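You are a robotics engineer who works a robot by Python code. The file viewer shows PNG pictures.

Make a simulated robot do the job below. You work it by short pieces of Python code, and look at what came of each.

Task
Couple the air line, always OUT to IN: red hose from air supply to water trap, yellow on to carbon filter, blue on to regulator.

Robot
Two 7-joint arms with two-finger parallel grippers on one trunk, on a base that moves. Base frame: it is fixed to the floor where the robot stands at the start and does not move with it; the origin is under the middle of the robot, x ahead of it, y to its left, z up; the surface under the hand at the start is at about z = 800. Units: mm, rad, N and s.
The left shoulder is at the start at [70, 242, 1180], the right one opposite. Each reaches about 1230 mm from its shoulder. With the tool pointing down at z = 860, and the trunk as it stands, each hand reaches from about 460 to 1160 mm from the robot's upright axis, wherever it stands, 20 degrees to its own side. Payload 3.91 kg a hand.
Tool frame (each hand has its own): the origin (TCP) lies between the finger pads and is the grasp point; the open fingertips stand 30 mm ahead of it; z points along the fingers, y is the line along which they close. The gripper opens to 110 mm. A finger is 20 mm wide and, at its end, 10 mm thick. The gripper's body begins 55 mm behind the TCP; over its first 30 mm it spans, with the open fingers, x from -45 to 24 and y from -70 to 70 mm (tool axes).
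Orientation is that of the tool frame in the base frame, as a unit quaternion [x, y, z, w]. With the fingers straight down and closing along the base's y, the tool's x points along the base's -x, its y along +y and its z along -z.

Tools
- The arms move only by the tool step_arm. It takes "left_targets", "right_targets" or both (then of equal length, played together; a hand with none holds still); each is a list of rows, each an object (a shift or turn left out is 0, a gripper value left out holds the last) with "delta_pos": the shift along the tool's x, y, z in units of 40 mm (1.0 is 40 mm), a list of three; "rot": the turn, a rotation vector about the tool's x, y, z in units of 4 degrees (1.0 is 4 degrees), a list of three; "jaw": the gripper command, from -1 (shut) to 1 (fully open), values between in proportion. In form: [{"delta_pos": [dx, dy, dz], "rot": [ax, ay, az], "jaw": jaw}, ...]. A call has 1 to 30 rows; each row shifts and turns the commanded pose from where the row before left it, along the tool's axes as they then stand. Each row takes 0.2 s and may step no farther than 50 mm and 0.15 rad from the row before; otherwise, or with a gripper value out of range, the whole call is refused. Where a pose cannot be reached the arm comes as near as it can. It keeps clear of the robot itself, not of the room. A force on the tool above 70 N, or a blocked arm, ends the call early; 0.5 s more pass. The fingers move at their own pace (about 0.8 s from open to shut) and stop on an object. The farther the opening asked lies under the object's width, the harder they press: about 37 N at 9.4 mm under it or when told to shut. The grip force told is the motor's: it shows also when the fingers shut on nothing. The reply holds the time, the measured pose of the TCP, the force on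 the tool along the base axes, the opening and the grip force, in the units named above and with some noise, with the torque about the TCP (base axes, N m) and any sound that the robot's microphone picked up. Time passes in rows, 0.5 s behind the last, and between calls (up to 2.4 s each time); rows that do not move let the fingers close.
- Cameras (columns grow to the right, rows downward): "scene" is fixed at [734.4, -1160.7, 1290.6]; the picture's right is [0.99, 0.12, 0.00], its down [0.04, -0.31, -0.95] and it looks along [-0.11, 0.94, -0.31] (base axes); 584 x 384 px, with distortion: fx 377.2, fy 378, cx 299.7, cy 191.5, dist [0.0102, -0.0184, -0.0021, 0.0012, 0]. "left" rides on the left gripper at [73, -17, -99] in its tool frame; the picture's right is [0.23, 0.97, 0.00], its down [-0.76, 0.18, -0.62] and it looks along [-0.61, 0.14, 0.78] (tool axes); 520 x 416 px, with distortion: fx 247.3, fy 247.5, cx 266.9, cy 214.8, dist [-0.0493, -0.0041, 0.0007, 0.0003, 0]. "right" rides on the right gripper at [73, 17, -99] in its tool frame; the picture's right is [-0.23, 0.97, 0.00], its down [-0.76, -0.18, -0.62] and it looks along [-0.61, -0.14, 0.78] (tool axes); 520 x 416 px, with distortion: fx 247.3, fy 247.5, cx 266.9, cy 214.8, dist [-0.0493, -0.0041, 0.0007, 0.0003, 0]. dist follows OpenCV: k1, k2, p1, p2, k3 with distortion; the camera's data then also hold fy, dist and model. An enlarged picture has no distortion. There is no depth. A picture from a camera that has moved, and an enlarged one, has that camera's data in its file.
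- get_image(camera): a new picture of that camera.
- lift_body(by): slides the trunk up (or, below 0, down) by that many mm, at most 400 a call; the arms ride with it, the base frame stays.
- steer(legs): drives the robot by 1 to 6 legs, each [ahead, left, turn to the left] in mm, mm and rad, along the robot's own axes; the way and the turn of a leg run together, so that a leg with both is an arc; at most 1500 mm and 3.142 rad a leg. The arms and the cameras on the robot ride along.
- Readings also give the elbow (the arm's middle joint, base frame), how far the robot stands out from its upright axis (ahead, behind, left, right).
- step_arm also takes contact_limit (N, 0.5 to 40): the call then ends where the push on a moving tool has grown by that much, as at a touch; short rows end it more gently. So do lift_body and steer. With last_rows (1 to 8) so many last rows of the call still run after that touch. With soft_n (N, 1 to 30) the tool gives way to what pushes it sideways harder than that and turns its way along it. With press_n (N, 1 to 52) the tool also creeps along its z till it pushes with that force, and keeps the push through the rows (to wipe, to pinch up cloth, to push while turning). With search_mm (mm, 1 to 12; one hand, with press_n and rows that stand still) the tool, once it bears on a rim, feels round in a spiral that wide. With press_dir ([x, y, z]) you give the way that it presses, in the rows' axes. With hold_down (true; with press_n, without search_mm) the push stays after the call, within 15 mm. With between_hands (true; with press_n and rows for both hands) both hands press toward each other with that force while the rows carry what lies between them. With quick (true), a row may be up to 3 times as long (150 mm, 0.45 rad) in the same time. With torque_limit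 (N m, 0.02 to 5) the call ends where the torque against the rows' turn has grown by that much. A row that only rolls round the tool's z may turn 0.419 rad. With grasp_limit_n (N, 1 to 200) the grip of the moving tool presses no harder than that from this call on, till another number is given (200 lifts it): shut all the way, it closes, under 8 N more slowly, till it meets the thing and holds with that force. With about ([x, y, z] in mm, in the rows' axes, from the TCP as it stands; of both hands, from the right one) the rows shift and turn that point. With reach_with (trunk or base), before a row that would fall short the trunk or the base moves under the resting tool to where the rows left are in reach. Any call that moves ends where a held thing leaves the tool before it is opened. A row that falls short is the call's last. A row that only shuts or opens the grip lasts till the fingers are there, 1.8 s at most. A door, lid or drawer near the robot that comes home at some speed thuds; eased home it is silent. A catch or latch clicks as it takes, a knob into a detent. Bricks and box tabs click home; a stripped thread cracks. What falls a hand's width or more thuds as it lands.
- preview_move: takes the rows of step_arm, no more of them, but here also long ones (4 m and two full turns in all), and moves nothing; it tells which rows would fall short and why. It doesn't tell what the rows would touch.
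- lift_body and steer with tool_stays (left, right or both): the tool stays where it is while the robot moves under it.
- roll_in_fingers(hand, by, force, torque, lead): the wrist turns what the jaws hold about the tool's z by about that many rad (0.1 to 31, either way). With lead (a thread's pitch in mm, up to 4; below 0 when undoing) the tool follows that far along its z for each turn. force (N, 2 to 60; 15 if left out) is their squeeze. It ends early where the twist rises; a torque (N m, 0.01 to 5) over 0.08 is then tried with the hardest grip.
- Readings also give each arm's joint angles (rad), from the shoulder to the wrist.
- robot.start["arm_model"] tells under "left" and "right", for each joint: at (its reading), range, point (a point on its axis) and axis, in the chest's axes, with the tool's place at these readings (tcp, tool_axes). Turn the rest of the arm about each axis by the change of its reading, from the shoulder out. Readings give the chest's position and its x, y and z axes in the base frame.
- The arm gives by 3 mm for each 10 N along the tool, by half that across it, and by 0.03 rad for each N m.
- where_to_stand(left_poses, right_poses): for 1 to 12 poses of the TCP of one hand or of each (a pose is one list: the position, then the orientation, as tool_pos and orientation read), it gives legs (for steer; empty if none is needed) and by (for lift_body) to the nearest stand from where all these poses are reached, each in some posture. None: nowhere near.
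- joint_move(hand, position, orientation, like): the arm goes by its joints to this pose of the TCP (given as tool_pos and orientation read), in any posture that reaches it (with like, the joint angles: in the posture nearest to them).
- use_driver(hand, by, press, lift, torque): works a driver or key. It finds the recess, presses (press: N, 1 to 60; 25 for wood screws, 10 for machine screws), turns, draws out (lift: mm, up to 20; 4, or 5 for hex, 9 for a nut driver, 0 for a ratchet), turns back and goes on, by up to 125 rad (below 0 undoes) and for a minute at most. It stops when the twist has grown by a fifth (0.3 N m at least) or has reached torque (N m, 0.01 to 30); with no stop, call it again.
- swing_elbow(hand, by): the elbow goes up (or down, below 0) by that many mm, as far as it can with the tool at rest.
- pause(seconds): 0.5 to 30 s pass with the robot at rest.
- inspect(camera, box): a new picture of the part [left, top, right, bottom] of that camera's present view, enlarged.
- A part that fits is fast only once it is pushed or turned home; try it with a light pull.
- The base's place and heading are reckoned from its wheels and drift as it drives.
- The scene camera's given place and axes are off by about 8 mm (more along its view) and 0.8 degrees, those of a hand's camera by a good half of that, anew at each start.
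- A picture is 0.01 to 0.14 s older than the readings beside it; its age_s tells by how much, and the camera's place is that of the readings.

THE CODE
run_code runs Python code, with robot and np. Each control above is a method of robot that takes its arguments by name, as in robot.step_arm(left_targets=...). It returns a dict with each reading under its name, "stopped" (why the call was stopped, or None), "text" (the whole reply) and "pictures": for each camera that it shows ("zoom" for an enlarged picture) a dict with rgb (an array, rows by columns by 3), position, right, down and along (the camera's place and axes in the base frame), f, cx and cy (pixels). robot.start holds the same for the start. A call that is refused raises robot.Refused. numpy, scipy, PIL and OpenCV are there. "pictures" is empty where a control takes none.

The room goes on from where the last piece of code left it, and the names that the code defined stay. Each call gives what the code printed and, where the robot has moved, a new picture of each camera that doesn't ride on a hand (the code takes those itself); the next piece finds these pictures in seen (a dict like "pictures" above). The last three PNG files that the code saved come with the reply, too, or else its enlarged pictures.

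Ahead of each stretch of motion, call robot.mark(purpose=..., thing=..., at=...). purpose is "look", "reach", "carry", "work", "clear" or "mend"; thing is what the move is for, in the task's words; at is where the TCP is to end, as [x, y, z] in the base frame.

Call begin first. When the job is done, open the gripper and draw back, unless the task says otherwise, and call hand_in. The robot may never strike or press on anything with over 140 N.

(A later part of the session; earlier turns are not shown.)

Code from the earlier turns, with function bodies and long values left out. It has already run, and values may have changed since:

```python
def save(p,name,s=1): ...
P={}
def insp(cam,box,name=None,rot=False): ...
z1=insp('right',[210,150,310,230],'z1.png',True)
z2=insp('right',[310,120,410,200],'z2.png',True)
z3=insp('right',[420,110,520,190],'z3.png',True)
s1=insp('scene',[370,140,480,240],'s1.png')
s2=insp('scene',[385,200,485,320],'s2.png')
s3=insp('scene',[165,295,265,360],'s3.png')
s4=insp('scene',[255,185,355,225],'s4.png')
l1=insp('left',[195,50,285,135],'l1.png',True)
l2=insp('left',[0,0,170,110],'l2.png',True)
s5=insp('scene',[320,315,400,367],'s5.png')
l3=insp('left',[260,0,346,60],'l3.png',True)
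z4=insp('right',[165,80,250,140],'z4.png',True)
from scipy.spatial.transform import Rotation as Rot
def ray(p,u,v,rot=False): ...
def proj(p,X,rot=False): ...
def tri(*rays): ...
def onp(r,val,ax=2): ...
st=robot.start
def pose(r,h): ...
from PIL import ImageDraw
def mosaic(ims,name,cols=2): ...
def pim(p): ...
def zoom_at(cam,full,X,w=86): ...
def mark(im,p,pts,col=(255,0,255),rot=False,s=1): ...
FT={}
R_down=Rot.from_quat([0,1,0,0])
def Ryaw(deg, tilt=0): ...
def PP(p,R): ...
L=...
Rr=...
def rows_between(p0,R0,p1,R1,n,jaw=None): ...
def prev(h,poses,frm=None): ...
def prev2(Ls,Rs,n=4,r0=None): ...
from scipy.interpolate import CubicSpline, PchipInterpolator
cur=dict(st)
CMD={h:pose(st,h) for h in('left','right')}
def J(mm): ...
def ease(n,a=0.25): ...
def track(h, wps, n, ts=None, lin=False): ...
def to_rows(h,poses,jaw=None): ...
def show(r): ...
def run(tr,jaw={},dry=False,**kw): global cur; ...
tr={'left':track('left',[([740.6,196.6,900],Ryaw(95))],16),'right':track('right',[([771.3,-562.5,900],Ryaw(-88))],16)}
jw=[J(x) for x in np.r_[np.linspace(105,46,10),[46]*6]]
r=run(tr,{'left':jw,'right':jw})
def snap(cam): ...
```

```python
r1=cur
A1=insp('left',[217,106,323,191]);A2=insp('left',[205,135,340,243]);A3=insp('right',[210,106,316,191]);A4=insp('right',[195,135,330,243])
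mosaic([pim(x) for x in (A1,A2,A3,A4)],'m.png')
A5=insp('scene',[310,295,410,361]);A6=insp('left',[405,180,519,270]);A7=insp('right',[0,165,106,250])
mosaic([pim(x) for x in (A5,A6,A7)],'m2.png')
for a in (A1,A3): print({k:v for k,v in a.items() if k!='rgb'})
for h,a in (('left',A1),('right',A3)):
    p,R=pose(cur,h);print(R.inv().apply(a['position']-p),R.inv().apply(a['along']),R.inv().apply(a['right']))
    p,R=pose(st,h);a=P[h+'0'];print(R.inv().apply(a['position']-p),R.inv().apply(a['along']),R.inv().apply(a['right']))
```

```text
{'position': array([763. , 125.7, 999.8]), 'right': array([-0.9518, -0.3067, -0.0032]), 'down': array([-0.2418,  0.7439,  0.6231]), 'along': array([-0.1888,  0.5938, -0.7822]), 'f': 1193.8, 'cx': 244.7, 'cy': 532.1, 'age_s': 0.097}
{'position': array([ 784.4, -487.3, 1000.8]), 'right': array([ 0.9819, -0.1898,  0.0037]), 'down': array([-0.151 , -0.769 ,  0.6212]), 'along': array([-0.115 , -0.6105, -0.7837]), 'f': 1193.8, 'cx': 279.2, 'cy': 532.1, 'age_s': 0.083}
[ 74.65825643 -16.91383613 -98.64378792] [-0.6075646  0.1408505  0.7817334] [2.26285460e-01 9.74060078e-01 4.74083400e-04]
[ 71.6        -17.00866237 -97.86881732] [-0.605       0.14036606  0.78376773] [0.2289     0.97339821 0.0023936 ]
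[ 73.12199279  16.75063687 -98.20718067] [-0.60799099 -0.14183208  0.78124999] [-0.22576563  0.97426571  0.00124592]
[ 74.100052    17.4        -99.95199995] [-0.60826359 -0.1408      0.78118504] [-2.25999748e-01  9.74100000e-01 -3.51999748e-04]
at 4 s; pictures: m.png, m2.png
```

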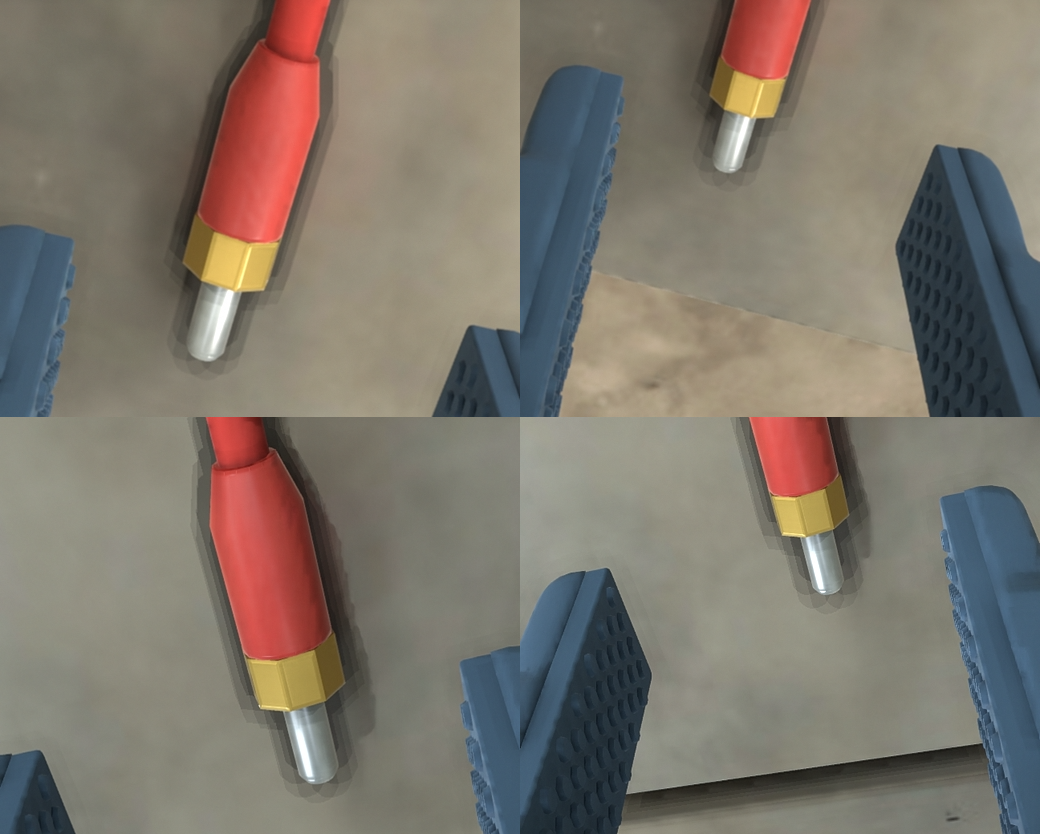

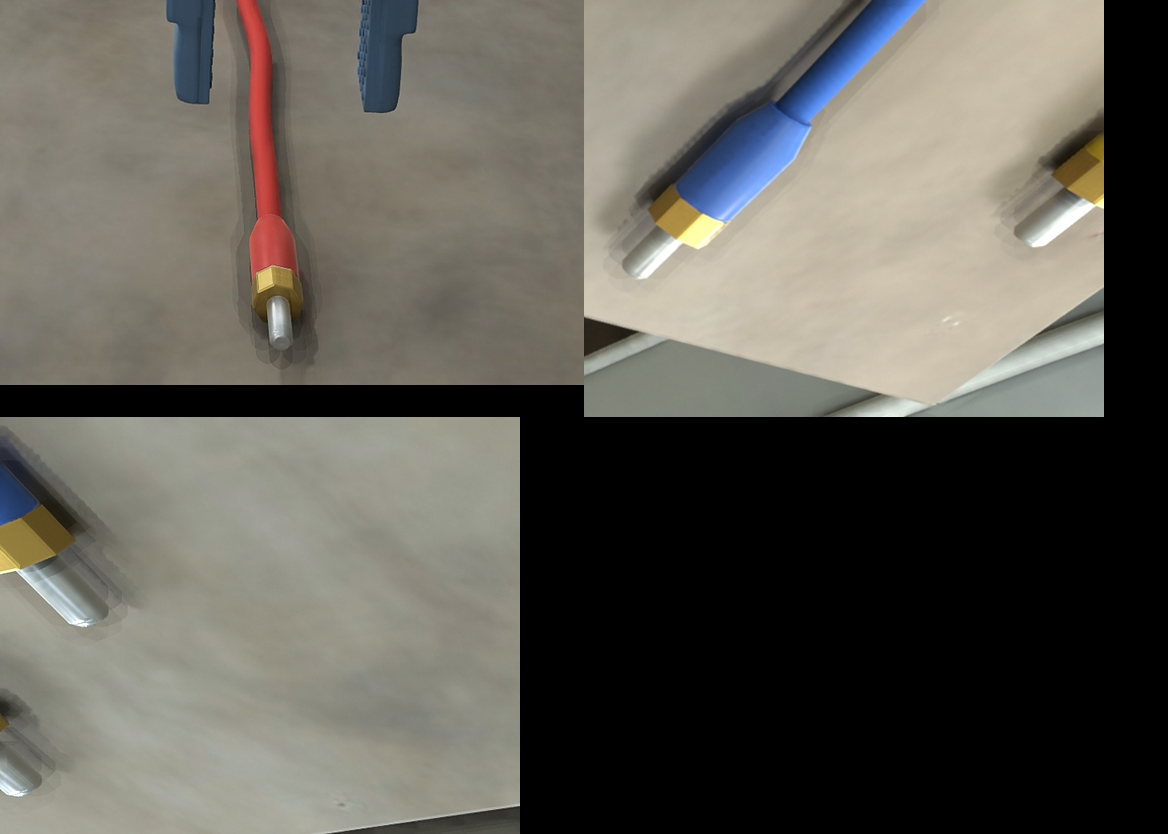

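```python
from scipy.optimize import least_squares
def camframe(p):
    M=np.array([p['right'],p['down'],p['along']]).T
    return np.array(p['position'],float),Rot.from_matrix(M)
def nrm(p,u,v,rot=False):
    o,d=ray(p,u,v,rot);c=camframe(p)[1].inv().apply(d);return c[:2]/c[2]
# nominal camera in tool
CT={'left':(np.array([73,-17,-99.]),Rot.from_matrix(np.array([[.2265,.974,0],[-.761,.177,-.6235],[-.6075,.141,.7817]]).T)),
    'right':(np.array([73,17,-99.]),Rot.from_matrix(np.array([[-.2265,.974,0],[-.761,-.177,-.6235],[-.6075,-.141,.7817]]).T))}
def toolfromcam(h,p):
    c,Rc=camframe(p);R=Rc*CT[h][1].inv();return c-R.apply(CT[h][0]),R
OBS=[] # (cam, shot, pic, n, landmark, sigma_px)
def ob(cam,shot,p,u,v,lm,rot=False,s=2.): OBS.append((cam,shot,p,nrm(p,u,v,rot),lm,s/p['f']))
for a in [('right','r0',z1,253,347,'tI',1),('right','r0',z1,398,317,'tO',1),('right','r0',z2,187,307,'cI',1),('right','r0',z2,349,274,'cO',1),('right','r0',z3,256,333,'sO',1),
 ('left','l0',l1,246,349,'rI',1),('left','l0',l2,91,249,'sO',1),('left','l0',l2,348,320,'cI',1),('left','l0',l2,438,346,'cO',1),
 ('scene','s',s1,127,165,'rI'),('scene','s',s1,149,239,'sO'),('scene','s',s1,175,326,'cI'),('scene','s',s1,184,359,'cO'),('scene','s',s2,199,208,'tI'),('scene','s',s2,213,255,'tO'),('scene','s',s2,162,79,'cI'),('scene','s',s2,170,107,'cO'),
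 ('left','l1',A1,207,344,'p_rL'),('left','l0',l3,212,387,'p_rL',1),('scene','s',s4,515,167,'p_rL'),
 ('right','r1',A3,317,348,'p_rR'),('right','r0',z4,359,179,'p_rR',1),('scene','s',s5,278.5,282,'p_rR'),('scene','s',A5,280,339,'p_rR'),
 ('left','l1',A6,56,265,'p_bL'),('scene','s',s4,239,145,'p_bL'),('left','l1',A6,448,232,'p_yL'),('scene','s',s4,97,159,'p_yL'),
 ('right','r1',A7,87,193,'p_bR'),('scene','s',s3,342,227,'p_bR'),('right','r1',A7,20,362,'p_yR'),('scene','s',s3,110,298,'p_yR'),
 ('left','l1',A6,353,405,'t_c'),('scene','s',s4,42,137,'t_c'),('scene','s',s4,303,237,'t_s')]: ob(*a)
ob('left','l1',P['l1'],470.2,80.2,'t_s',s=1)
# fingertip corners: ('F',hand,shot,sx,sy,opening)
for a in [('left','l0',FT['left',-1],301,65,1,-1,110),('left','l0',FT['left',-1],300,252,-1,-1,110),('left','l0',FT['left',1],295,78,1,1,110),('left','l0',FT['left',1],211,228,-1,1,110),
 ('right','r0',FT['right',-1],187,89,1,-1,110),('right','r0',FT['right',-1],275,248,-1,-1,110),('right','r0',FT['right',1],273,58,1,1,110),('right','r0',FT['right',1],270,251,-1,1,110),
 ('left','l1',A2,104,76,1,-1,46),('left','l1',A2,416,144,1,1,46),('left','l1',A2,375,248,-1,1,46),
 ('right','r1',A4,89,151,1,-1,46),('right','r1',A4,132,257,-1,-1,46),('right','r1',A4,420,78,1,1,46)]:
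    ob(a[0],a[1],a[2],a[3],a[4],('F',a[0],a[1],a[5],a[6],a[7]))
ob('scene','s',A5,210,104,('F','right','r1',-1,-1,46));ob('scene','s',A5,364,112,('F','right','r1',-1,1,46))
SH={'l0':toolfromcam('left',P['left0']),'r0':toolfromcam('right',P['right0']),'l1':toolfromcam('left',A1),'r1':toolfromcam('right',A3)}
for k in SH: print(k,SH[k][0].round(1),(SH[k][1]*R_down.inv()).as_euler('ZYX',degrees=True).round(2))
SOCK=['tI','tO','cI','cO','sO','rI']
def solve(verbose=True):
    global CAL,LM,SHC,FG
    lms=sorted({o[4] for o in OBS if isinstance(o[4],str)});shots=sorted(SH)
    X0=[]
    for l in lms:
        rs=[(camframe(o[2])[0],camframe(o[2])[1].apply(np.r_[o[3],1]/np.linalg.norm(np.r_[o[3],1]))) for o in OBS if o[4]==l]
        X0.append(tri(*rs)[0] if len(rs)>1 else onp(rs[0],808))
    cams=['left','right','scene']
    def unpack(x):
        cal={c:x[6*i:6*i+6] for i,c in enumerate(cams)};k=18
        sh={s:x[k+6*i:k+6*i+6] for i,s in enumerate(shots)};k+=6*len(shots)
        fg=x[k:k+3];k+=3
        return cal,sh,fg,{l:x[k+3*i:k+3*i+3] for i,l in enumerate(lms)}
    fr=[camframe(o[2]) for o in OBS]
    def res(x):
        cal,sh,fg,lm=unpack(x);out=[]
        TP={s:(SH[s][0]+sh[s][:3],Rot.from_rotvec(sh[s][3:])*SH[s][1]) for s in shots}
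        CP={}
        for (cam,shot,p,n,l,sg),(c,Rc) in zip(OBS,fr):
            if (cam,shot) not in CP:
                if cam!='scene': c=TP[shot][0]+TP[shot][1].apply(CT[cam][0]);Rc=TP[shot][1]*CT[cam][1]
                CP[cam,shot]=(c+Rc.apply(cal[cam][:3]),(Rc*Rot.from_rotvec(cal[cam][3:])).as_matrix())
            c,M=CP[cam,shot]
            X=lm[l] if isinstance(l,str) else TP[l[2]][0]+TP[l[2]][1].apply([l[3]*fg[0],l[4]*(l[5]/2+fg[1]),fg[2]])
            q=M.T@(X-c);out+=list((q[:2]/q[2]-n)/sg)
        for c in cams:
            k=1 if c=='scene' else .6
            out+=list(cal[c]/(k*np.array([6,6,12,.01,.01,.01])))
        for s in shots: out+=list(sh[s]/np.array([.7,.7,.7,.002,.002,.002]))
        out+=list((fg-[10,1,30])/[.5,1,.7])
        S=np.array([lm[s] for s in SOCK]);out+=list((S[:,0]-S[:,0].mean())/1)+list((S[:,2]-S[:,2].mean())/1)
        z=np.array([lm[l][2]-(9 if l[0]=='p' else 0) for l in lms if l[:2] in('p_','t_')]);out+=list((z-z.mean())/.7)
        return np.array(out)
    x0=np.r_[np.zeros(18+6*len(shots)),10,1,30,np.ravel(X0)]
    s=least_squares(res,x0,loss='soft_l1',x_scale='jac')
    CAL,SHC,FG,LM=unpack(s.x)
    sd=unpack(np.sqrt(np.diag(np.linalg.inv(s.jac.T@s.jac))))
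    if verbose:
        for c in cams: print(c,CAL[c][:3].round(1),np.degrees(CAL[c][3:]).round(2))
        print('finger',FG.round(2))
        for l in lms: print(l,LM[l].round(1),sd[3][l].round(1))
        rr=s.fun[:2*len(OBS)].reshape(-1,2)
        print('big',[(o[1],o[4],r.round(1).tolist()) for o,r in zip(OBS,rr) if np.abs(r).max()>1.5])
        for k in shots: print(k,SHC[k][:3].round(1),np.degrees(SHC[k][3:]).round(2))
solve()
```

```text
l0 [ 872.1  168.9 1359.9] [0.14 0.16 0.06]
r0 [ 728.2 -415.9 1257.8] [0.03 0.07 0.  ]
l1 [740.3 197.  900.7] [ 9.477e+01  1.000e-02 -1.800e-01]
r1 [ 770.6 -560.6  901.6] [-87.85   0.13   0.24]
left [-2.6  0.3  2. ] [ 0.14  0.44 -0.07]
right [ 2.5 -2.   9.9] [ 0.16 -0.4  -0.15]
scene [-1.2 -0.7  0.8] [-0.02  0.04 -0.22]
finger [ 9.77  0.83 29.92]
cI [ 867.1 -249.2  916.2] [0.9 1.  1.4]
cO [ 866.8 -305.2  916.2] [0.9 1.  1.3]
p_bL [548.8 252.6 807.1] [1.7 1.3 1.4]
p_bR [ 516.5 -574.9  806.8] [1.8 1.  1.4]
p_rL [737.  232.5 807. ] [0.9 0.9 1.4]
p_rR [ 772.4 -596.3  806.9] [0.8 0.8 1.2]
p_yL [459.  211.1 806.9] [2.1 1.2 1.4]
p_yR [ 454.4 -616.7  806.8] [2.2 1.2 1.4]
rI [867.8 122.1 916.4] [1.  1.1 1.5]
sO [866.9 -76.8 916.7] [1.  1.4 1.5]
tI [ 866.3 -460.6  916.4] [1.  1.  1.4]
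tO [ 866.1 -516.7  916.4] [1.  1.1 1.4]
t_c [405.6 280.5 797.9] [2.4 1.6 1.4]
t_s [608.9 107.8 797.9] [1.5 1.  1.4]
big []
l0 [-0.   0.3 -0. ] [ 0.05 -0.   -0.  ]
l1 [-0.4 -0.1 -0. ] [-0.02  0.01 -0.02]
r0 [-0.  -0.1 -0.2] [-0.05  0.03 -0.01]
r1 [ 0.4 -0.1  0.3] [-0.01  0.01  0.02]
at 4 s; pictures: none, as the robot has not moved
```

```python
def cal(cam,p):
    c,Rc=camframe(p);q=dict(p)
    q['position']=c+Rc.apply(CAL[cam][:3]);M=(Rc*Rot.from_rotvec(CAL[cam][3:])).as_matrix()
    q['right'],q['down'],q['along']=M.T;return q
def plugpts(cam,p,pts,z=807):
    q=cal(cam,p);X=np.array([onp(ray(q,*u),z) for u in pts])
    d=np.linalg.svd(X-X.mean(0))[2][0]
    if d@(X[0]-X[-1])<0:d=-d
    print(cam,X.tolist(),'heading',np.degrees(np.arctan2(d[1],d[0])).round(1),'s',((X-X[0])@d).round(1))
    return X,d
XL,dL=plugpts('left',A1,[(207,344),(224,276.5),(238.5,229),(274,104),(292,50)])
XR,dR=plugpts('right',A3,[(317,348),(302,278),(289,227),(256.5,94),(243,40)])
q=cal('left',A1)
for a,b in [((198,215),(279,243)),((229,90),(319,118)),((183,263),(265,290)),((196,310),(232,322))]: print(np.linalg.norm(onp(ray(q,*a),807)-onp(ray(q,*b),807)))
q=cal('right',A3)
for a,b in [((247,240),(331,214)),((210,108),(303,80)),((260,291),(344,265)),((290,320),(330,309))]: print(np.linalg.norm(onp(ray(q,*a),807)-onp(ray(q,*b),807)))
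```

```text
left [[737.5, 232.6, 807.0], [738.6, 218.9, 807.0], [738.9, 209.7, 807.0], [740.0, 187.8, 807.0], [740.1, 179.1, 807.0]] heading 92.7 s [  0.  -13.7 -22.9 -44.9 -53.6]
right [[771.9, -596.0, 807.0], [771.7, -582.3, 807.0], [771.3, -572.9, 807.0], [770.4, -550.8, 807.0], [770.1, -542.6, 807.0]] heading -88.0 s [  0.  -13.7 -23.1 -45.2 -53.4]
14.708500943332103
15.102979838429258
15.205262246998615
6.802940540677935
14.412841496387815
14.875819305167655
14.934523762075642
7.1449282711585305
at 4 s; pictures: none, as the robot has not moved
```

```python
for h,s in(('left','l1'),('right','r1')):
    CMD[h]=(SH[s][0]+SHC[s][:3],Rot.from_rotvec(SHC[s][3:])*SH[s][1])
gL=[739.5,199.9,831.5];gR=[771.0,-563.3,831.5]
tr={'left':track('left',[(gL,Ryaw(92.7))],6),'right':track('right',[(gR,Ryaw(-88))],6)}
jw=[J(x) for x in [42,38,34,32,32,32]]
robot.mark(purpose='reach',thing='both plugs of the red hose',at=gL)
r=run(tr,{'left':jw,'right':jw})
ok=r['stopped'] is None and max(abs(r['left_ft_force'][2]),abs(r['right_ft_force'][2]))<8
def hold(n,hs=('left','right')): return {h:[CMD[h]]*n for h in hs}
if ok:
    r=run(hold(1),{'left':-1,'right':-1})
P['l2']=snap('left');P['r2']=snap('right')
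B1=insp('left',[217,140,323,225]);B2=insp('right',[210,140,316,225]);B3=insp('scene',[310,305,410,371])
mosaic([pim(x) for x in (B1,B2,B3)],'m.png')
```

```text
t 6.2 stopped None {}
left [737.8 198.5 831.2] ypr [93.16  0.39  0.42] F [-0.3, 0.8, -0.1] T [-0.02, 0.03, 0.0] open 32.1 g 0.0 cmd-meas [1.7 1.4 0.3]
right [ 769.8 -562.   828.9] ypr [-88.06   0.16  -0.16] F [0.2, 0.3, 0.0] T [0.0, 0.02, 0.03] open 31.8 g 0.1 cmd-meas [ 1.2 -1.3  2.6]
t 7.0 stopped None {}
left [737.7 198.5 831. ] ypr [93.16  0.23  0.41] F [-0.7, 0.4, -0.2] T [-0.02, 0.03, -0.01] open 13.4 g 36.9 cmd-meas [1.8 1.4 0.5]
right [ 769.9 -561.7  828.9] ypr [-87.89  -0.32  -0.17] F [0.6, -0.6, 0.0] T [0.01, -0.05, -0.01] open 13.8 g 37.3 cmd-meas [ 1.1 -1.6  2.6]
at 7 s; pictures: scene, m.png
```

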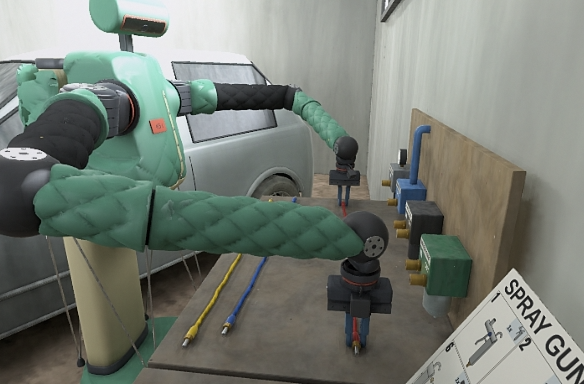

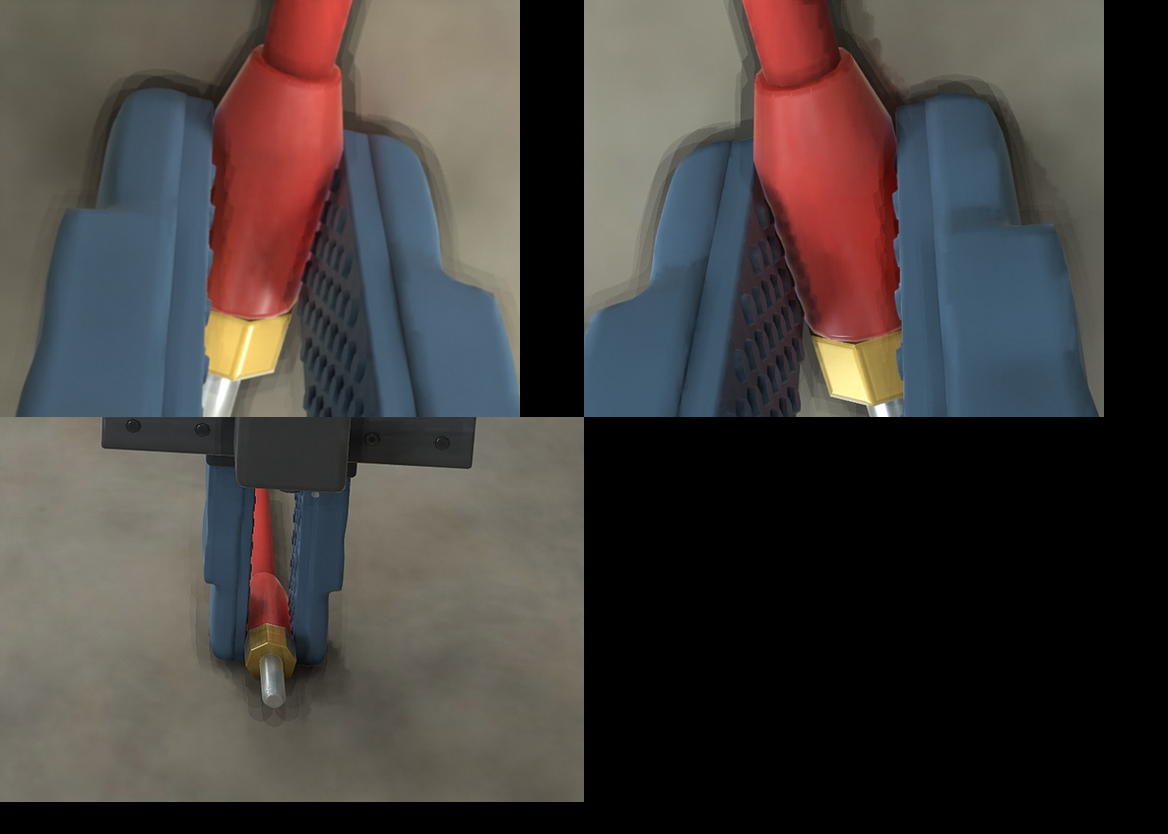

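```python
C1=insp('left',[225,180,311,249]);C2=insp('right',[222,180,308,249])
for h,p in(('left',B1),('right',B2)):
    t=toolfromcam(h,p);print(h,t[0].round(1),(t[1]*R_down.inv()).as_euler('ZYX',degrees=True).round(2))
    CMD[h]=((t[0]+pose(cur,h)[0])/2,t[1])
pL=[812,-76.8,940.3];pR=[812,-460.6,938.8]
n=20
tr={'left':track('left',[([742,175,880],Ryaw(84)),([770,20,935],Ryaw(35)),(pL,Ryaw(0))],n,ts=[0,.2,.65,1]),
    'right':track('right',[([768,-552,878],Ryaw(-80)),([775,-495,933],Ryaw(-33)),(pR,Ryaw(0))],n,ts=[0,.2,.65,1])}
run(tr,dry=True)
robot.mark(purpose='carry',thing='red hose to air supply OUT and water trap IN',at=pL)
r=run(tr)
P['l3']=snap('left');P['r3']=snap('right');save(P['l3'],'a.png',2);save(P['r3'],'b.png',2)
D1=insp('left',[225,180,311,249]);D2=insp('right',[222,180,308,249])
mosaic([pim(x) for x in (C1,C2,D1,D2)],'m.png')
```

```text
left [737.6 200.5 830.8] [93.08  0.26  0.37]
right [ 767.9 -562.8  830.5] [-87.95  -0.3   -0.13]
left_targets 20 27.083998324823693 0.13799262264862738
right_targets 20 12.886025470830402 0.13384130552706922
every row is in reach
t 11.6 stopped None {}
left [812.9 -76.7 940.7] ypr [-0.11  0.    0.11] F [-0.8, -0.3, -0.1] T [0.0, -0.06, -0.03] open 13.4 g 36.5 cmd-meas [-0.9 -0.1 -0.4]
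right [ 814.4 -463.5  941.6] ypr [-0.46  0.12  0.23] F [0.1, -0.2, -0.1] T [0.0, -0.01, -0.01] open 13.7 g 37.1 cmd-meas [-2.4  2.9 -2.8]
at 12 s; pictures: scene, a.png, b.png, m.png
```

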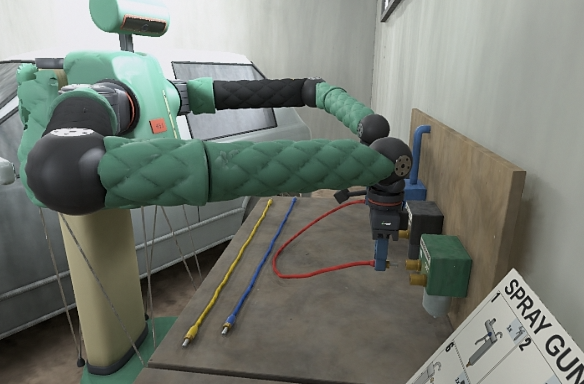

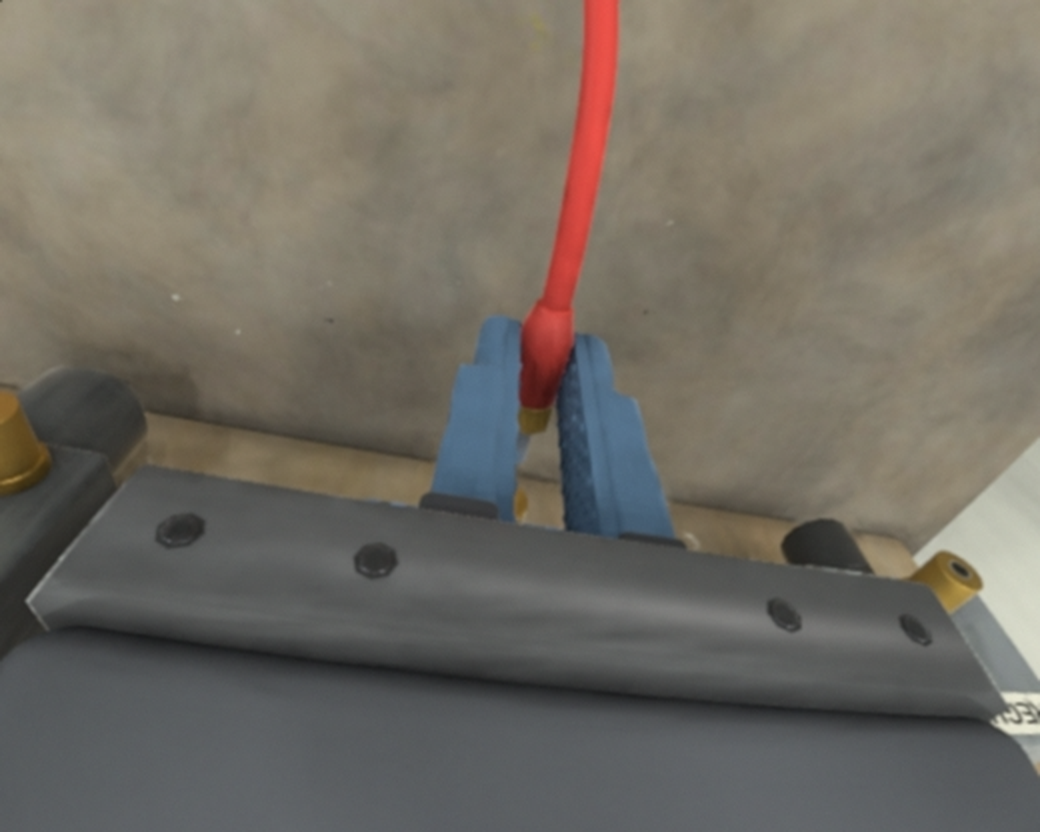

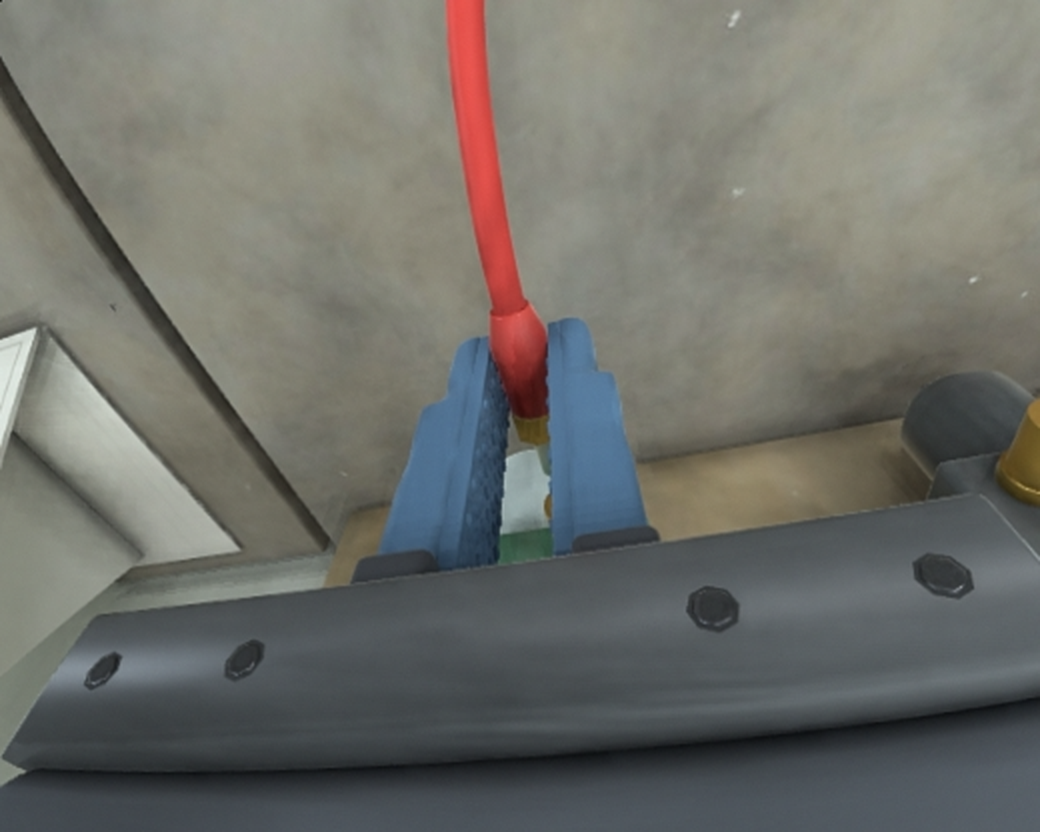

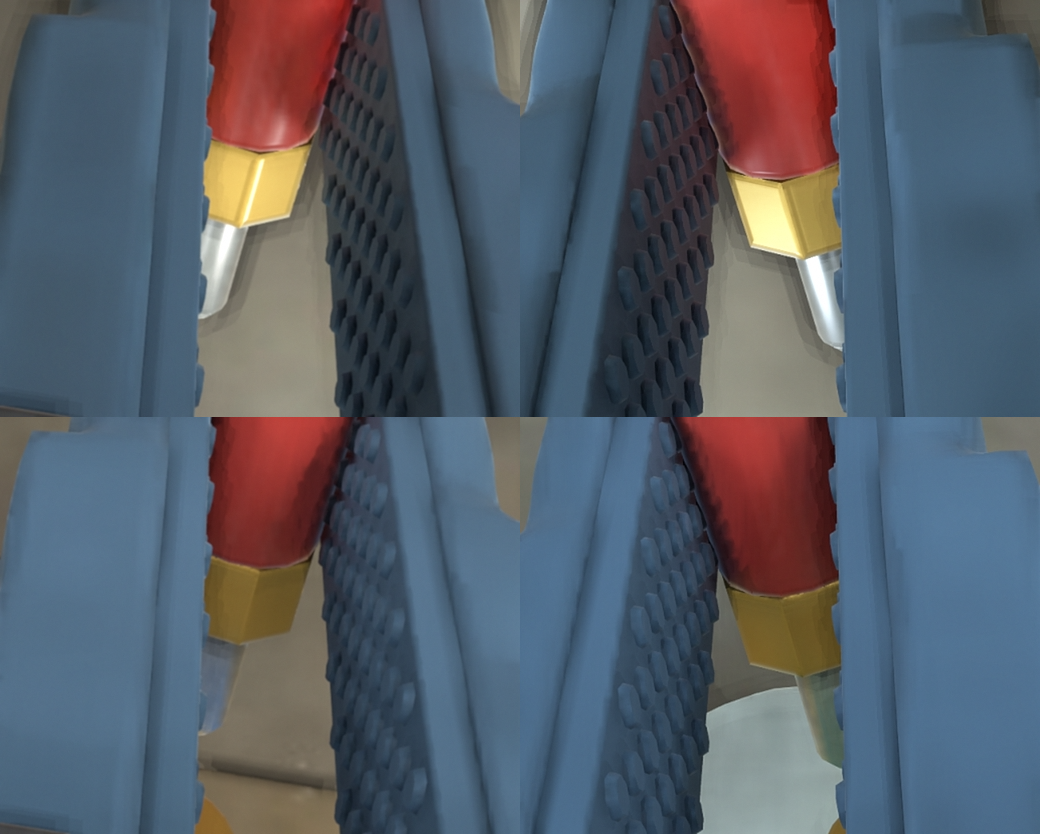

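```python
def circ(c,r,n=24): return [np.array(c)+r*np.array([0,np.cos(a),np.sin(a)]) for a in np.linspace(0,2*np.pi,n,endpoint=False)]
def dots(im,p,pts,col=(255,0,255),s=1,rot=False):
    d=ImageDraw.Draw(im)
    for X in pts:
        u,v=(proj(p,X,rot)+0.5)*s-0.5; d.ellipse([u-1,v-1,u+1,v+1],fill=col)
E1=insp('left',[225,205,311,274]);E2=insp('right',[222,205,308,274]);E3=insp('left',[433,255,519,324]);E4=insp('scene',[365,235,462,299]);E5=insp('scene',[345,180,442,244])
ims=[]
for cam,p in(('left',E1),('right',E2),('left',E3),('scene',E4)):
    im=pim(p);q=cal(cam,p)
    for s in SOCK:
        if (LM[s]-q['position'])@q['along']>50: dots(im,q,circ(LM[s],10.5)+[LM[s]])
    ims.append(im)
mosaic(ims,'m.png');save(E5,'a.png',2);save(E4,'b.png',2)
for h,p in(('left',E1),('right',E2)):
    t=toolfromcam(h,p);print(h,t[0].round(1),(t[1]*R_down.inv()).as_euler('ZYX',degrees=True).round(2))
```

```text
left [812.2 -76.3 939.3] [-0.17  0.07  0.14]
right [ 811.7 -463.3  940.7] [-0.41  0.05  0.23]
at 12 s; pictures: m.png, a.png, b.png
```

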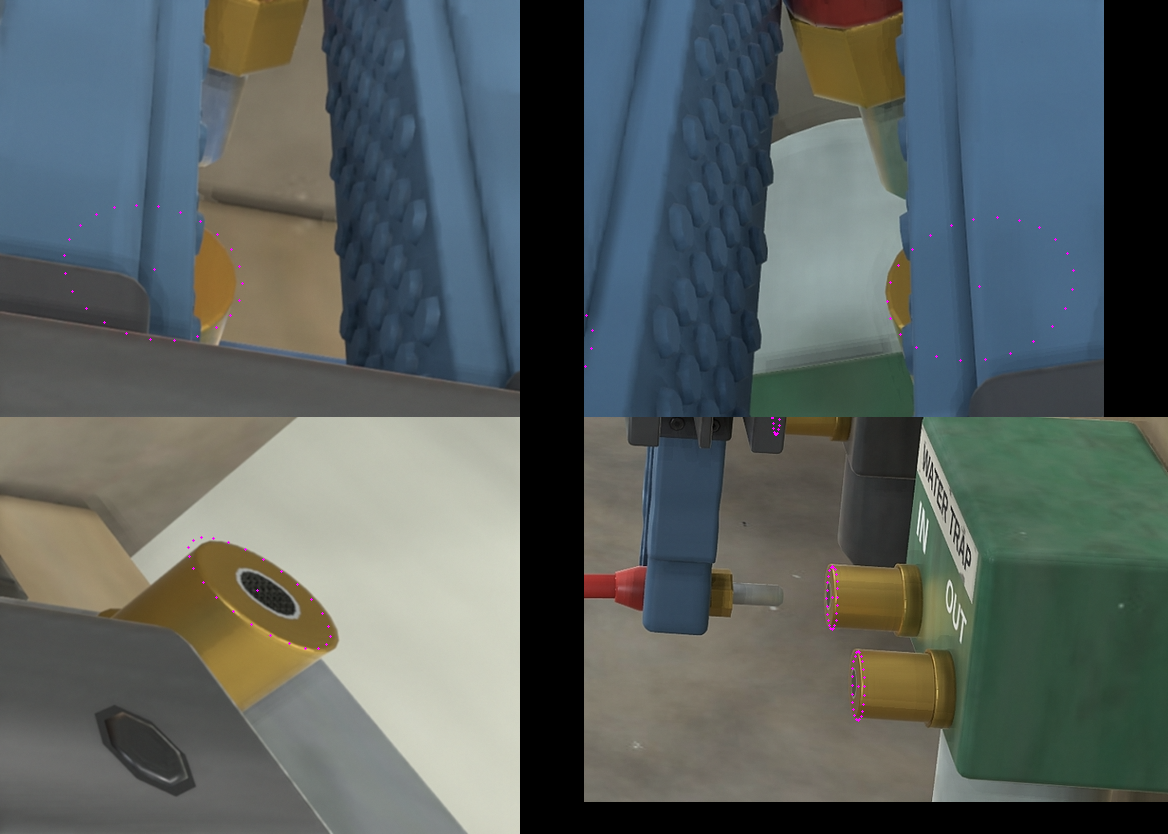

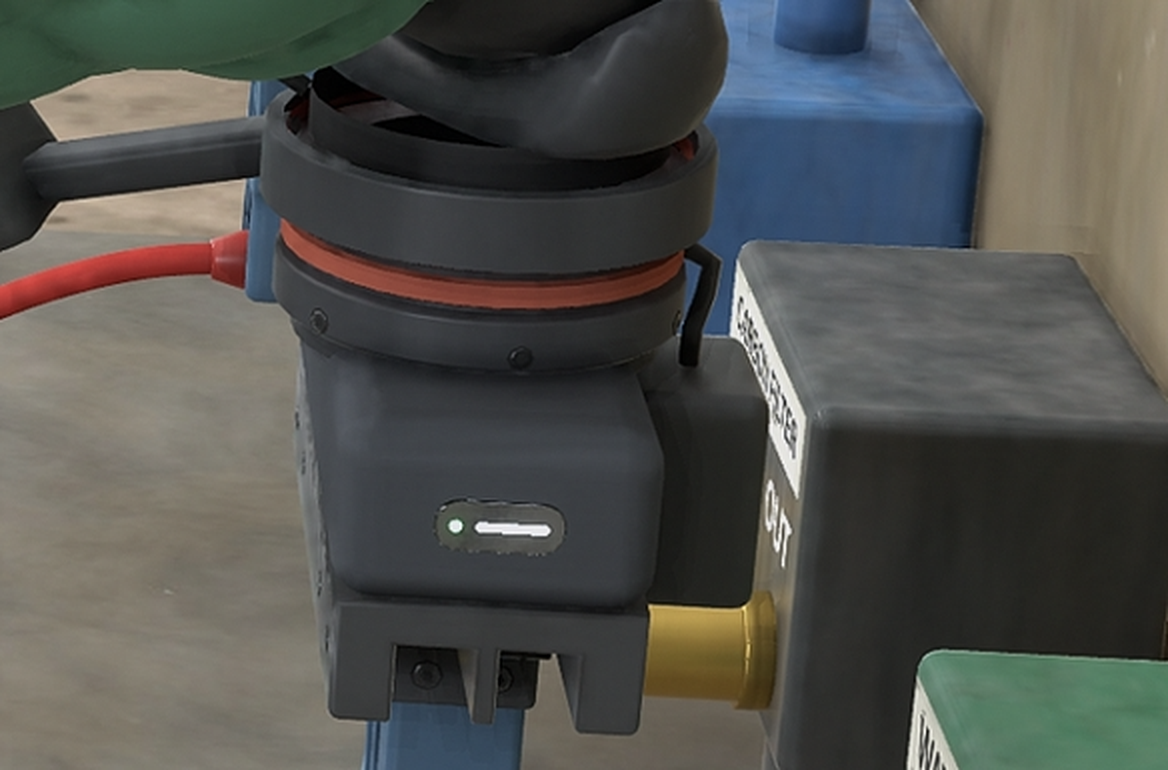

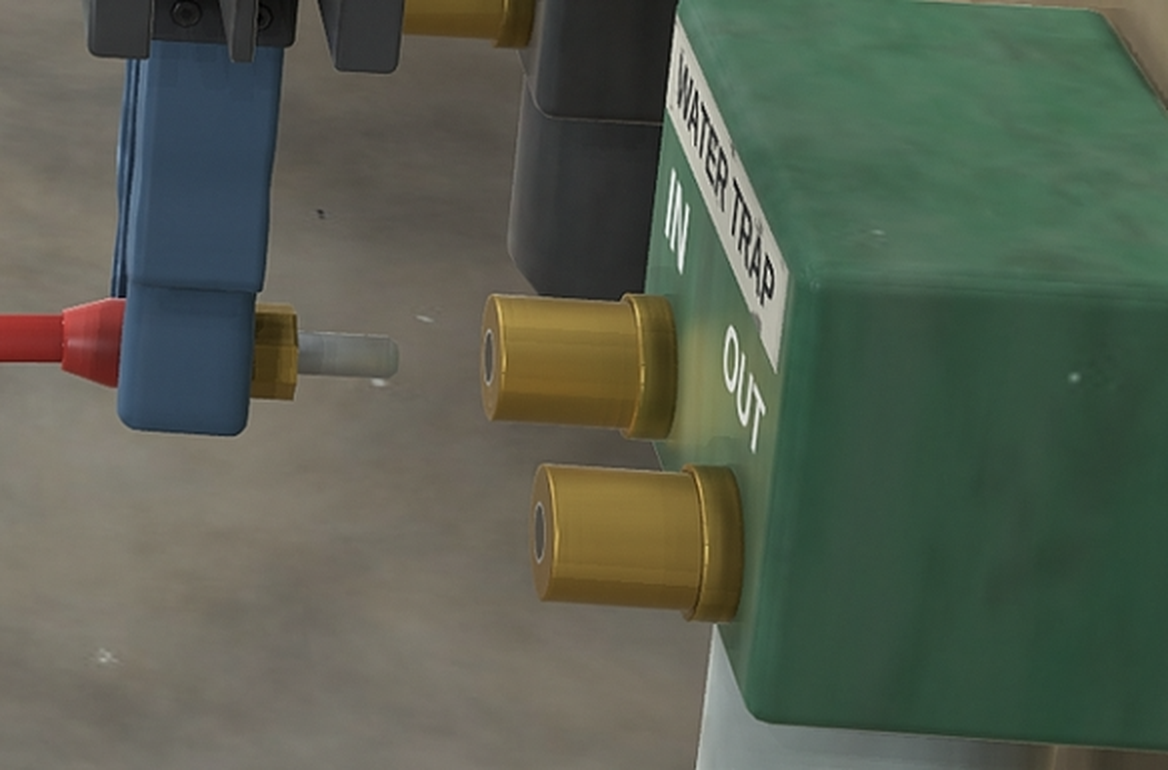

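```python
def intool(h,p,uv,val,ax=2):
    t=toolfromcam(h,p);o,d=ray(cal(h,p),*uv)
    return onp((t[1].inv().apply(o-t[0]),t[1].inv().apply(d)),val,ax)
for z in(22,23,24): print(z,'L',intool('left',E1,(199,143),z),'R',intool('right',E2,(326,172),z))
print(tri(ray(cal('right',E2),326,172),ray(cal('scene',E4),189.5,177.7)))
q=cal('scene',E4)
print('axis',onp(ray(q,32,170),-463,1),onp(ray(q,149,176.5),-463,1),onp(ray(q,198.5,178),-463,1),'sock',onp(ray(q,244.5,178.5),-460.6,1),onp(ray(q,328,183.3),-460.6,1))
print('rim L',onp(ray(cal('left',E1),236,280),866.9,0),'rim R',onp(ray(cal('right',E2),302,290),866.3,0))
print('reg',onp(ray(cal('left',E3),268,176),867.8,0))
t=toolfromcam('left',E1);print('Ltip',t[0]+t[1].apply(intool('left',E1,(199,143),23.5)))
```

```text
22 L [-33.8   0.4  22. ] R [-34.   -0.6  22. ]
23 L [-34.7   0.6  23. ] R [-34.9  -0.8  23. ]
24 L [-35.6   0.7  24. ] R [-35.8  -0.9  24. ]
(array([ 846.3, -464.2,  918.1]), [0.2, 0.2])
axis [ 794.6 -463.   916.9] [ 833.4 -463.   917.1] [ 849.6 -463.   917.7] sock [ 865.  -460.6  917.3] [ 892.2 -460.6  917.4]
rim L [866.9 -67.1 916.3] rim R [ 866.3 -471.3  914.7]
reg [867.8 124.  916.5]
Ltip [847.30278243 -75.71634046 915.71193409]
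at 12 s; pictures: none, as the robot has not moved
```

```python
def rel(h,d,n,dR=None,**k):
    p,R=CMD[h];return track(h,[(p+np.array(d,float),(dR*R) if dR is not None else R)],n,**k)
robot.mark(purpose='carry',thing='red hose plugs to the mouths of air supply OUT and water trap IN',at=[825,-77.5,940.3])
r=run({'left':rel('left',[13,-1.3,0.5],3),'right':rel('right',[13,2.8,-0.8],3,Rot.from_euler('z',0.3,degrees=True))})
def look(socks,scene_box=None):
    global EL,ER,ES
    EL=insp('left',[225,205,311,274]);ER=insp('right',[222,205,308,274]);ims=[]
    for h,p in(('left',EL),('right',ER)):
        t=toolfromcam(h,p);print(h,t[0].round(1),(t[1]*R_down.inv()).as_euler('ZYX',degrees=True).round(2))
        im=pim(p);dots(im,cal(h,p),circ(LM[socks[h]],10)+circ(LM[socks[h]],3.7,12));ims.append(im)
    mosaic(ims,'m.png')
    if scene_box: ES=insp('scene',scene_box);save(ES,'b.png',2)
look({'left':'sO','right':'tI'},[365,235,462,299])
```

```text
t 12.6 stopped None {}
left [827.2 -79.1 941.1] ypr [-0.11  0.    0.11] F [0.5, 0.0, -0.2] T [-0.02, -0.01, -0.02] open 13.4 g 37.1 cmd-meas [-2.2  1.  -0.3]
right [ 827.2 -460.6  939.4] ypr [0.11 0.11 0.34] F [0.2, -0.5, 0.2] T [-0.01, -0.02, 0.0] open 13.7 g 36.6 cmd-meas [-2.2  2.8 -1.4]
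left [826.5 -78.2 939.9] [-0.1   0.09  0.14]
right [ 825.1 -462.2  939.1] [0.01 0.12 0.26]
at 13 s; pictures: scene, m.png, b.png
```

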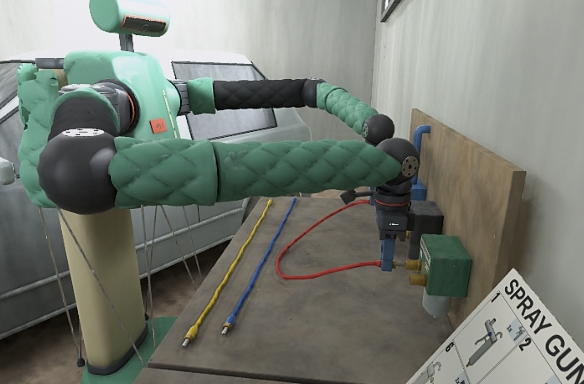

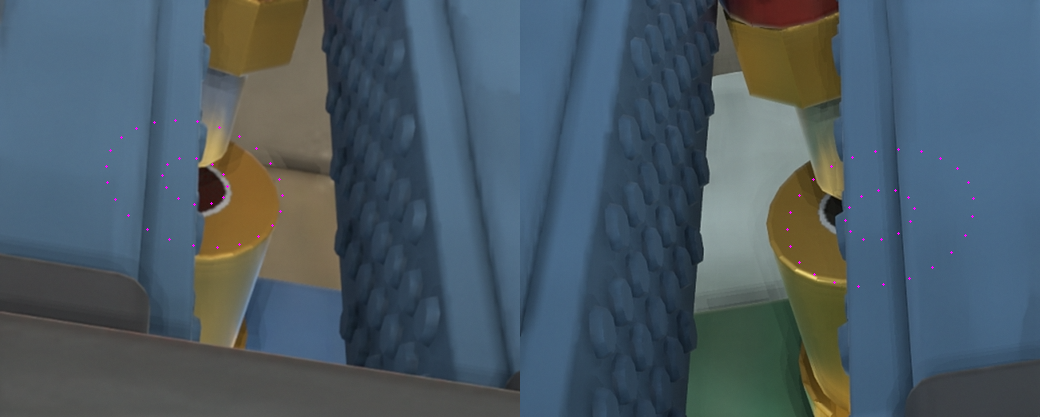

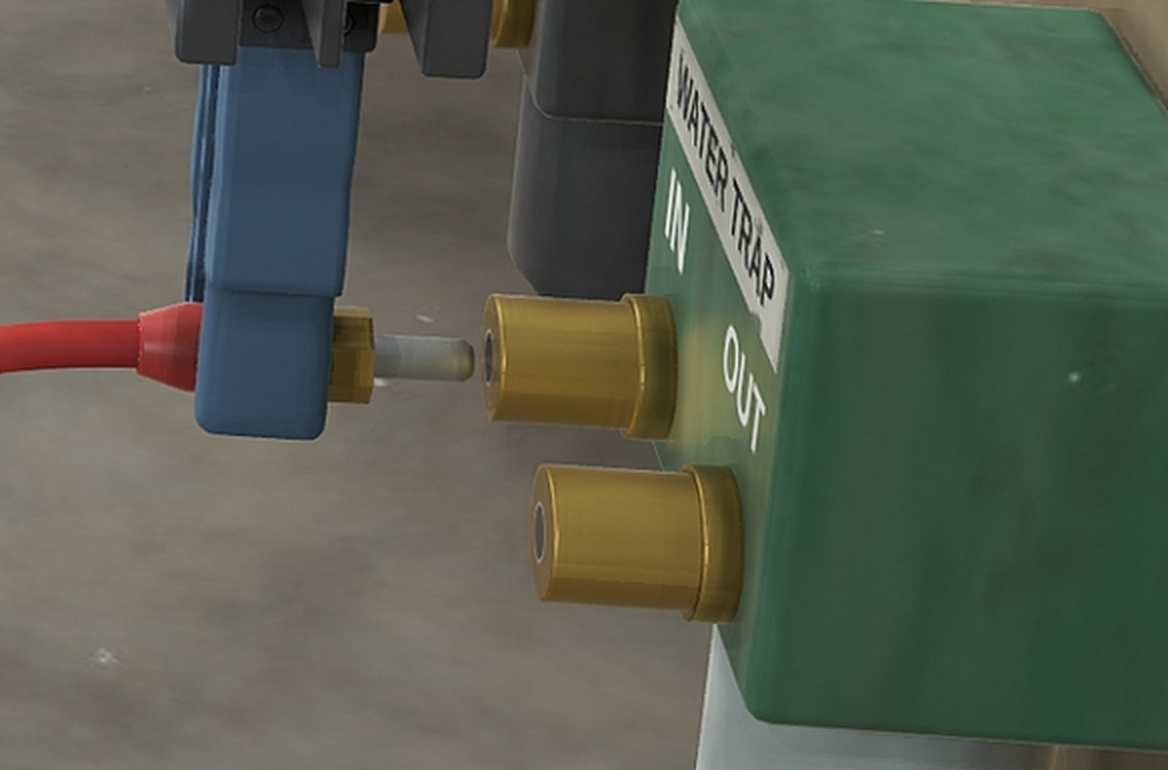

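```python
print('L hole',intool('left',EL,(194,187),-40.3,0),'tip',intool('left',EL,(199,143),-34.6,0))
print('R hole',intool('right',ER,(338,215),-39.8,0),'tip',intool('right',ER,(326,172),-34.3,0))
robot.mark(purpose='work',thing='press red hose plug into air supply OUT',at=[845,-78,940.3])
r=run(hold(5,['left']),press_n=35,press_dir=[-1,0,0],search_mm=4)
print(r['text'])
look({'left':'sO','right':'tI'})
```

```text
L hole [-40.3   1.2  22. ] tip [-34.6   0.5  22.9]
R hole [-39.8  -0.6  21.5] tip [-34.3  -0.7  22.3]
t 24.5 stopped stopped in row 5 (left hand): it sank and bears again, or is held from two sides; the commanded pose is now the measured one {'heard': 'snap'}
left [851.9 -78.7 944.3] ypr [-0.48  8.5   2.84] F [-7.8, 0.0, 3.3] T [0.01, -0.14, 0.09] open 13.4 g 37.1 cmd-meas [0. 0. 0.]
right [ 828.2 -460.7  938.4] ypr [0.11 0.11 0.34] F [-0.6, 0.0, -0.7] T [-0.04, -0.05, 0.02] open 13.7 g 37.1 cmd-meas [-3.2  2.9 -0.4]
time_s: 24.5
left_tool_pos: [851.9, -78.7, 944.3]
left_orientation: [0.006, 0.997, 0.025, -0.074]
left_ft_force: [-7.8, 0.0, 3.3]
left_mean force: [-9.24, -0.6, 1.04]
left_ft_torque: [0.01, -0.14, 0.09]
left_opening: 13.4
left_gripper_force: 37.1
left_joint angles: [1.607, 0.241, -1.717, 1.333, -1.405, 1.555, -2.075]
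left_elbow: [605.9, 337.9, 1200.8]
right_tool_pos: [828.2, -460.7, 938.4]
right_orientation: [-0.001, 1.0, 0.003, -0.001]
right_ft_force: [-0.6, 0.0, -0.7]
right_mean force: [0.04, 0.04, -0.29]
right_ft_torque: [-0.04, -0.05, 0.02]
right_opening: 13.7
right_gripper_force: 37.1
right_joint angles: [1.489, 1.042, -1.543, 1.6, -1.618, 1.52, -2.583]
right_elbow: [371.8, -687.4, 1162.5]
left joints allow a turn about the tool's z of: [0.873, -5.236]
the left tool went since the first touch: [15.6, -0.8, 2.5]
trunk travel left (down, up): [-632.0, 308.0]
robot x, y, heading: [1.7, 0.9, -0.001]
stands out: [941.0, 270.0, 419.0, 777.0]
chest position: [13.0, -4.6, 1186.2]
chest axes: [[0.9999, 0.0003, -0.0105], [-0.0003, 1.0, 0.0035], [0.0105, -0.0035, 0.9999]]
heard: snap
stopped in row 5 (left hand): it sank and bears again, or is held from two sides; the commanded pose is now the measured one
left [851.8 -79.2 942.6] [-0.55  8.56  2.99]
right [ 825.8 -460.6  938. ] [0.01 0.16 0.27]
at 25 s; pictures: scene, m.png
```

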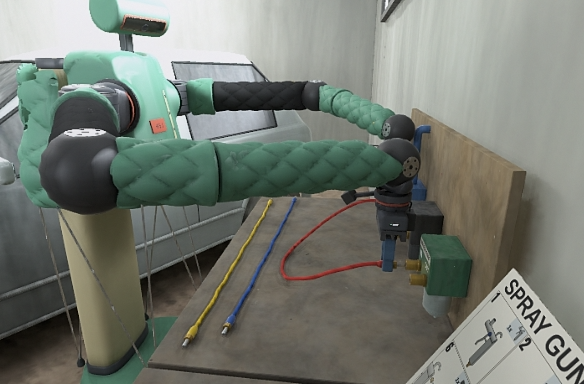

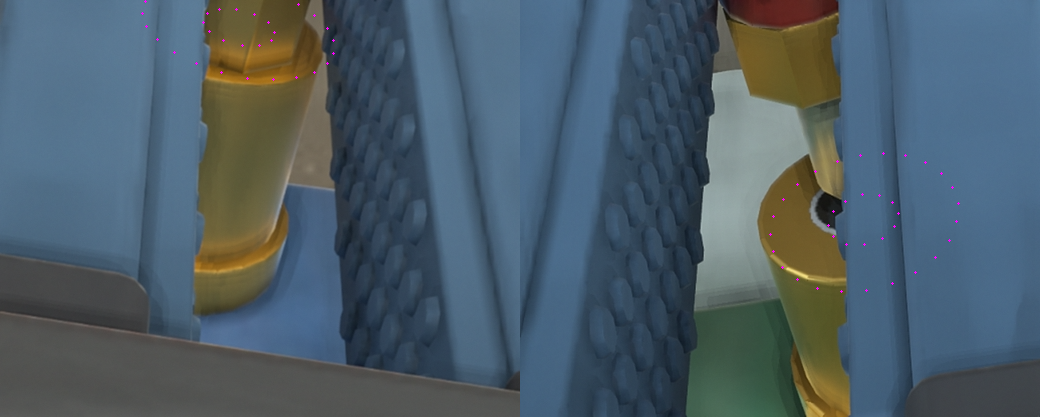

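```python
ES=insp('scene',[365,235,462,299]);save(ES,'b.png',2)
a=insp('scene',[350,105,460,215]);save(a,'a.png',2)
for x in(-39.8,-39): print('R hole',intool('right',ER,(328.5,211),x,0))
```

```text
R hole [-39.8  -1.6  22.3]
R hole [-39.   -1.4  21.5]
at 25 s; pictures: b.png, a.png
```

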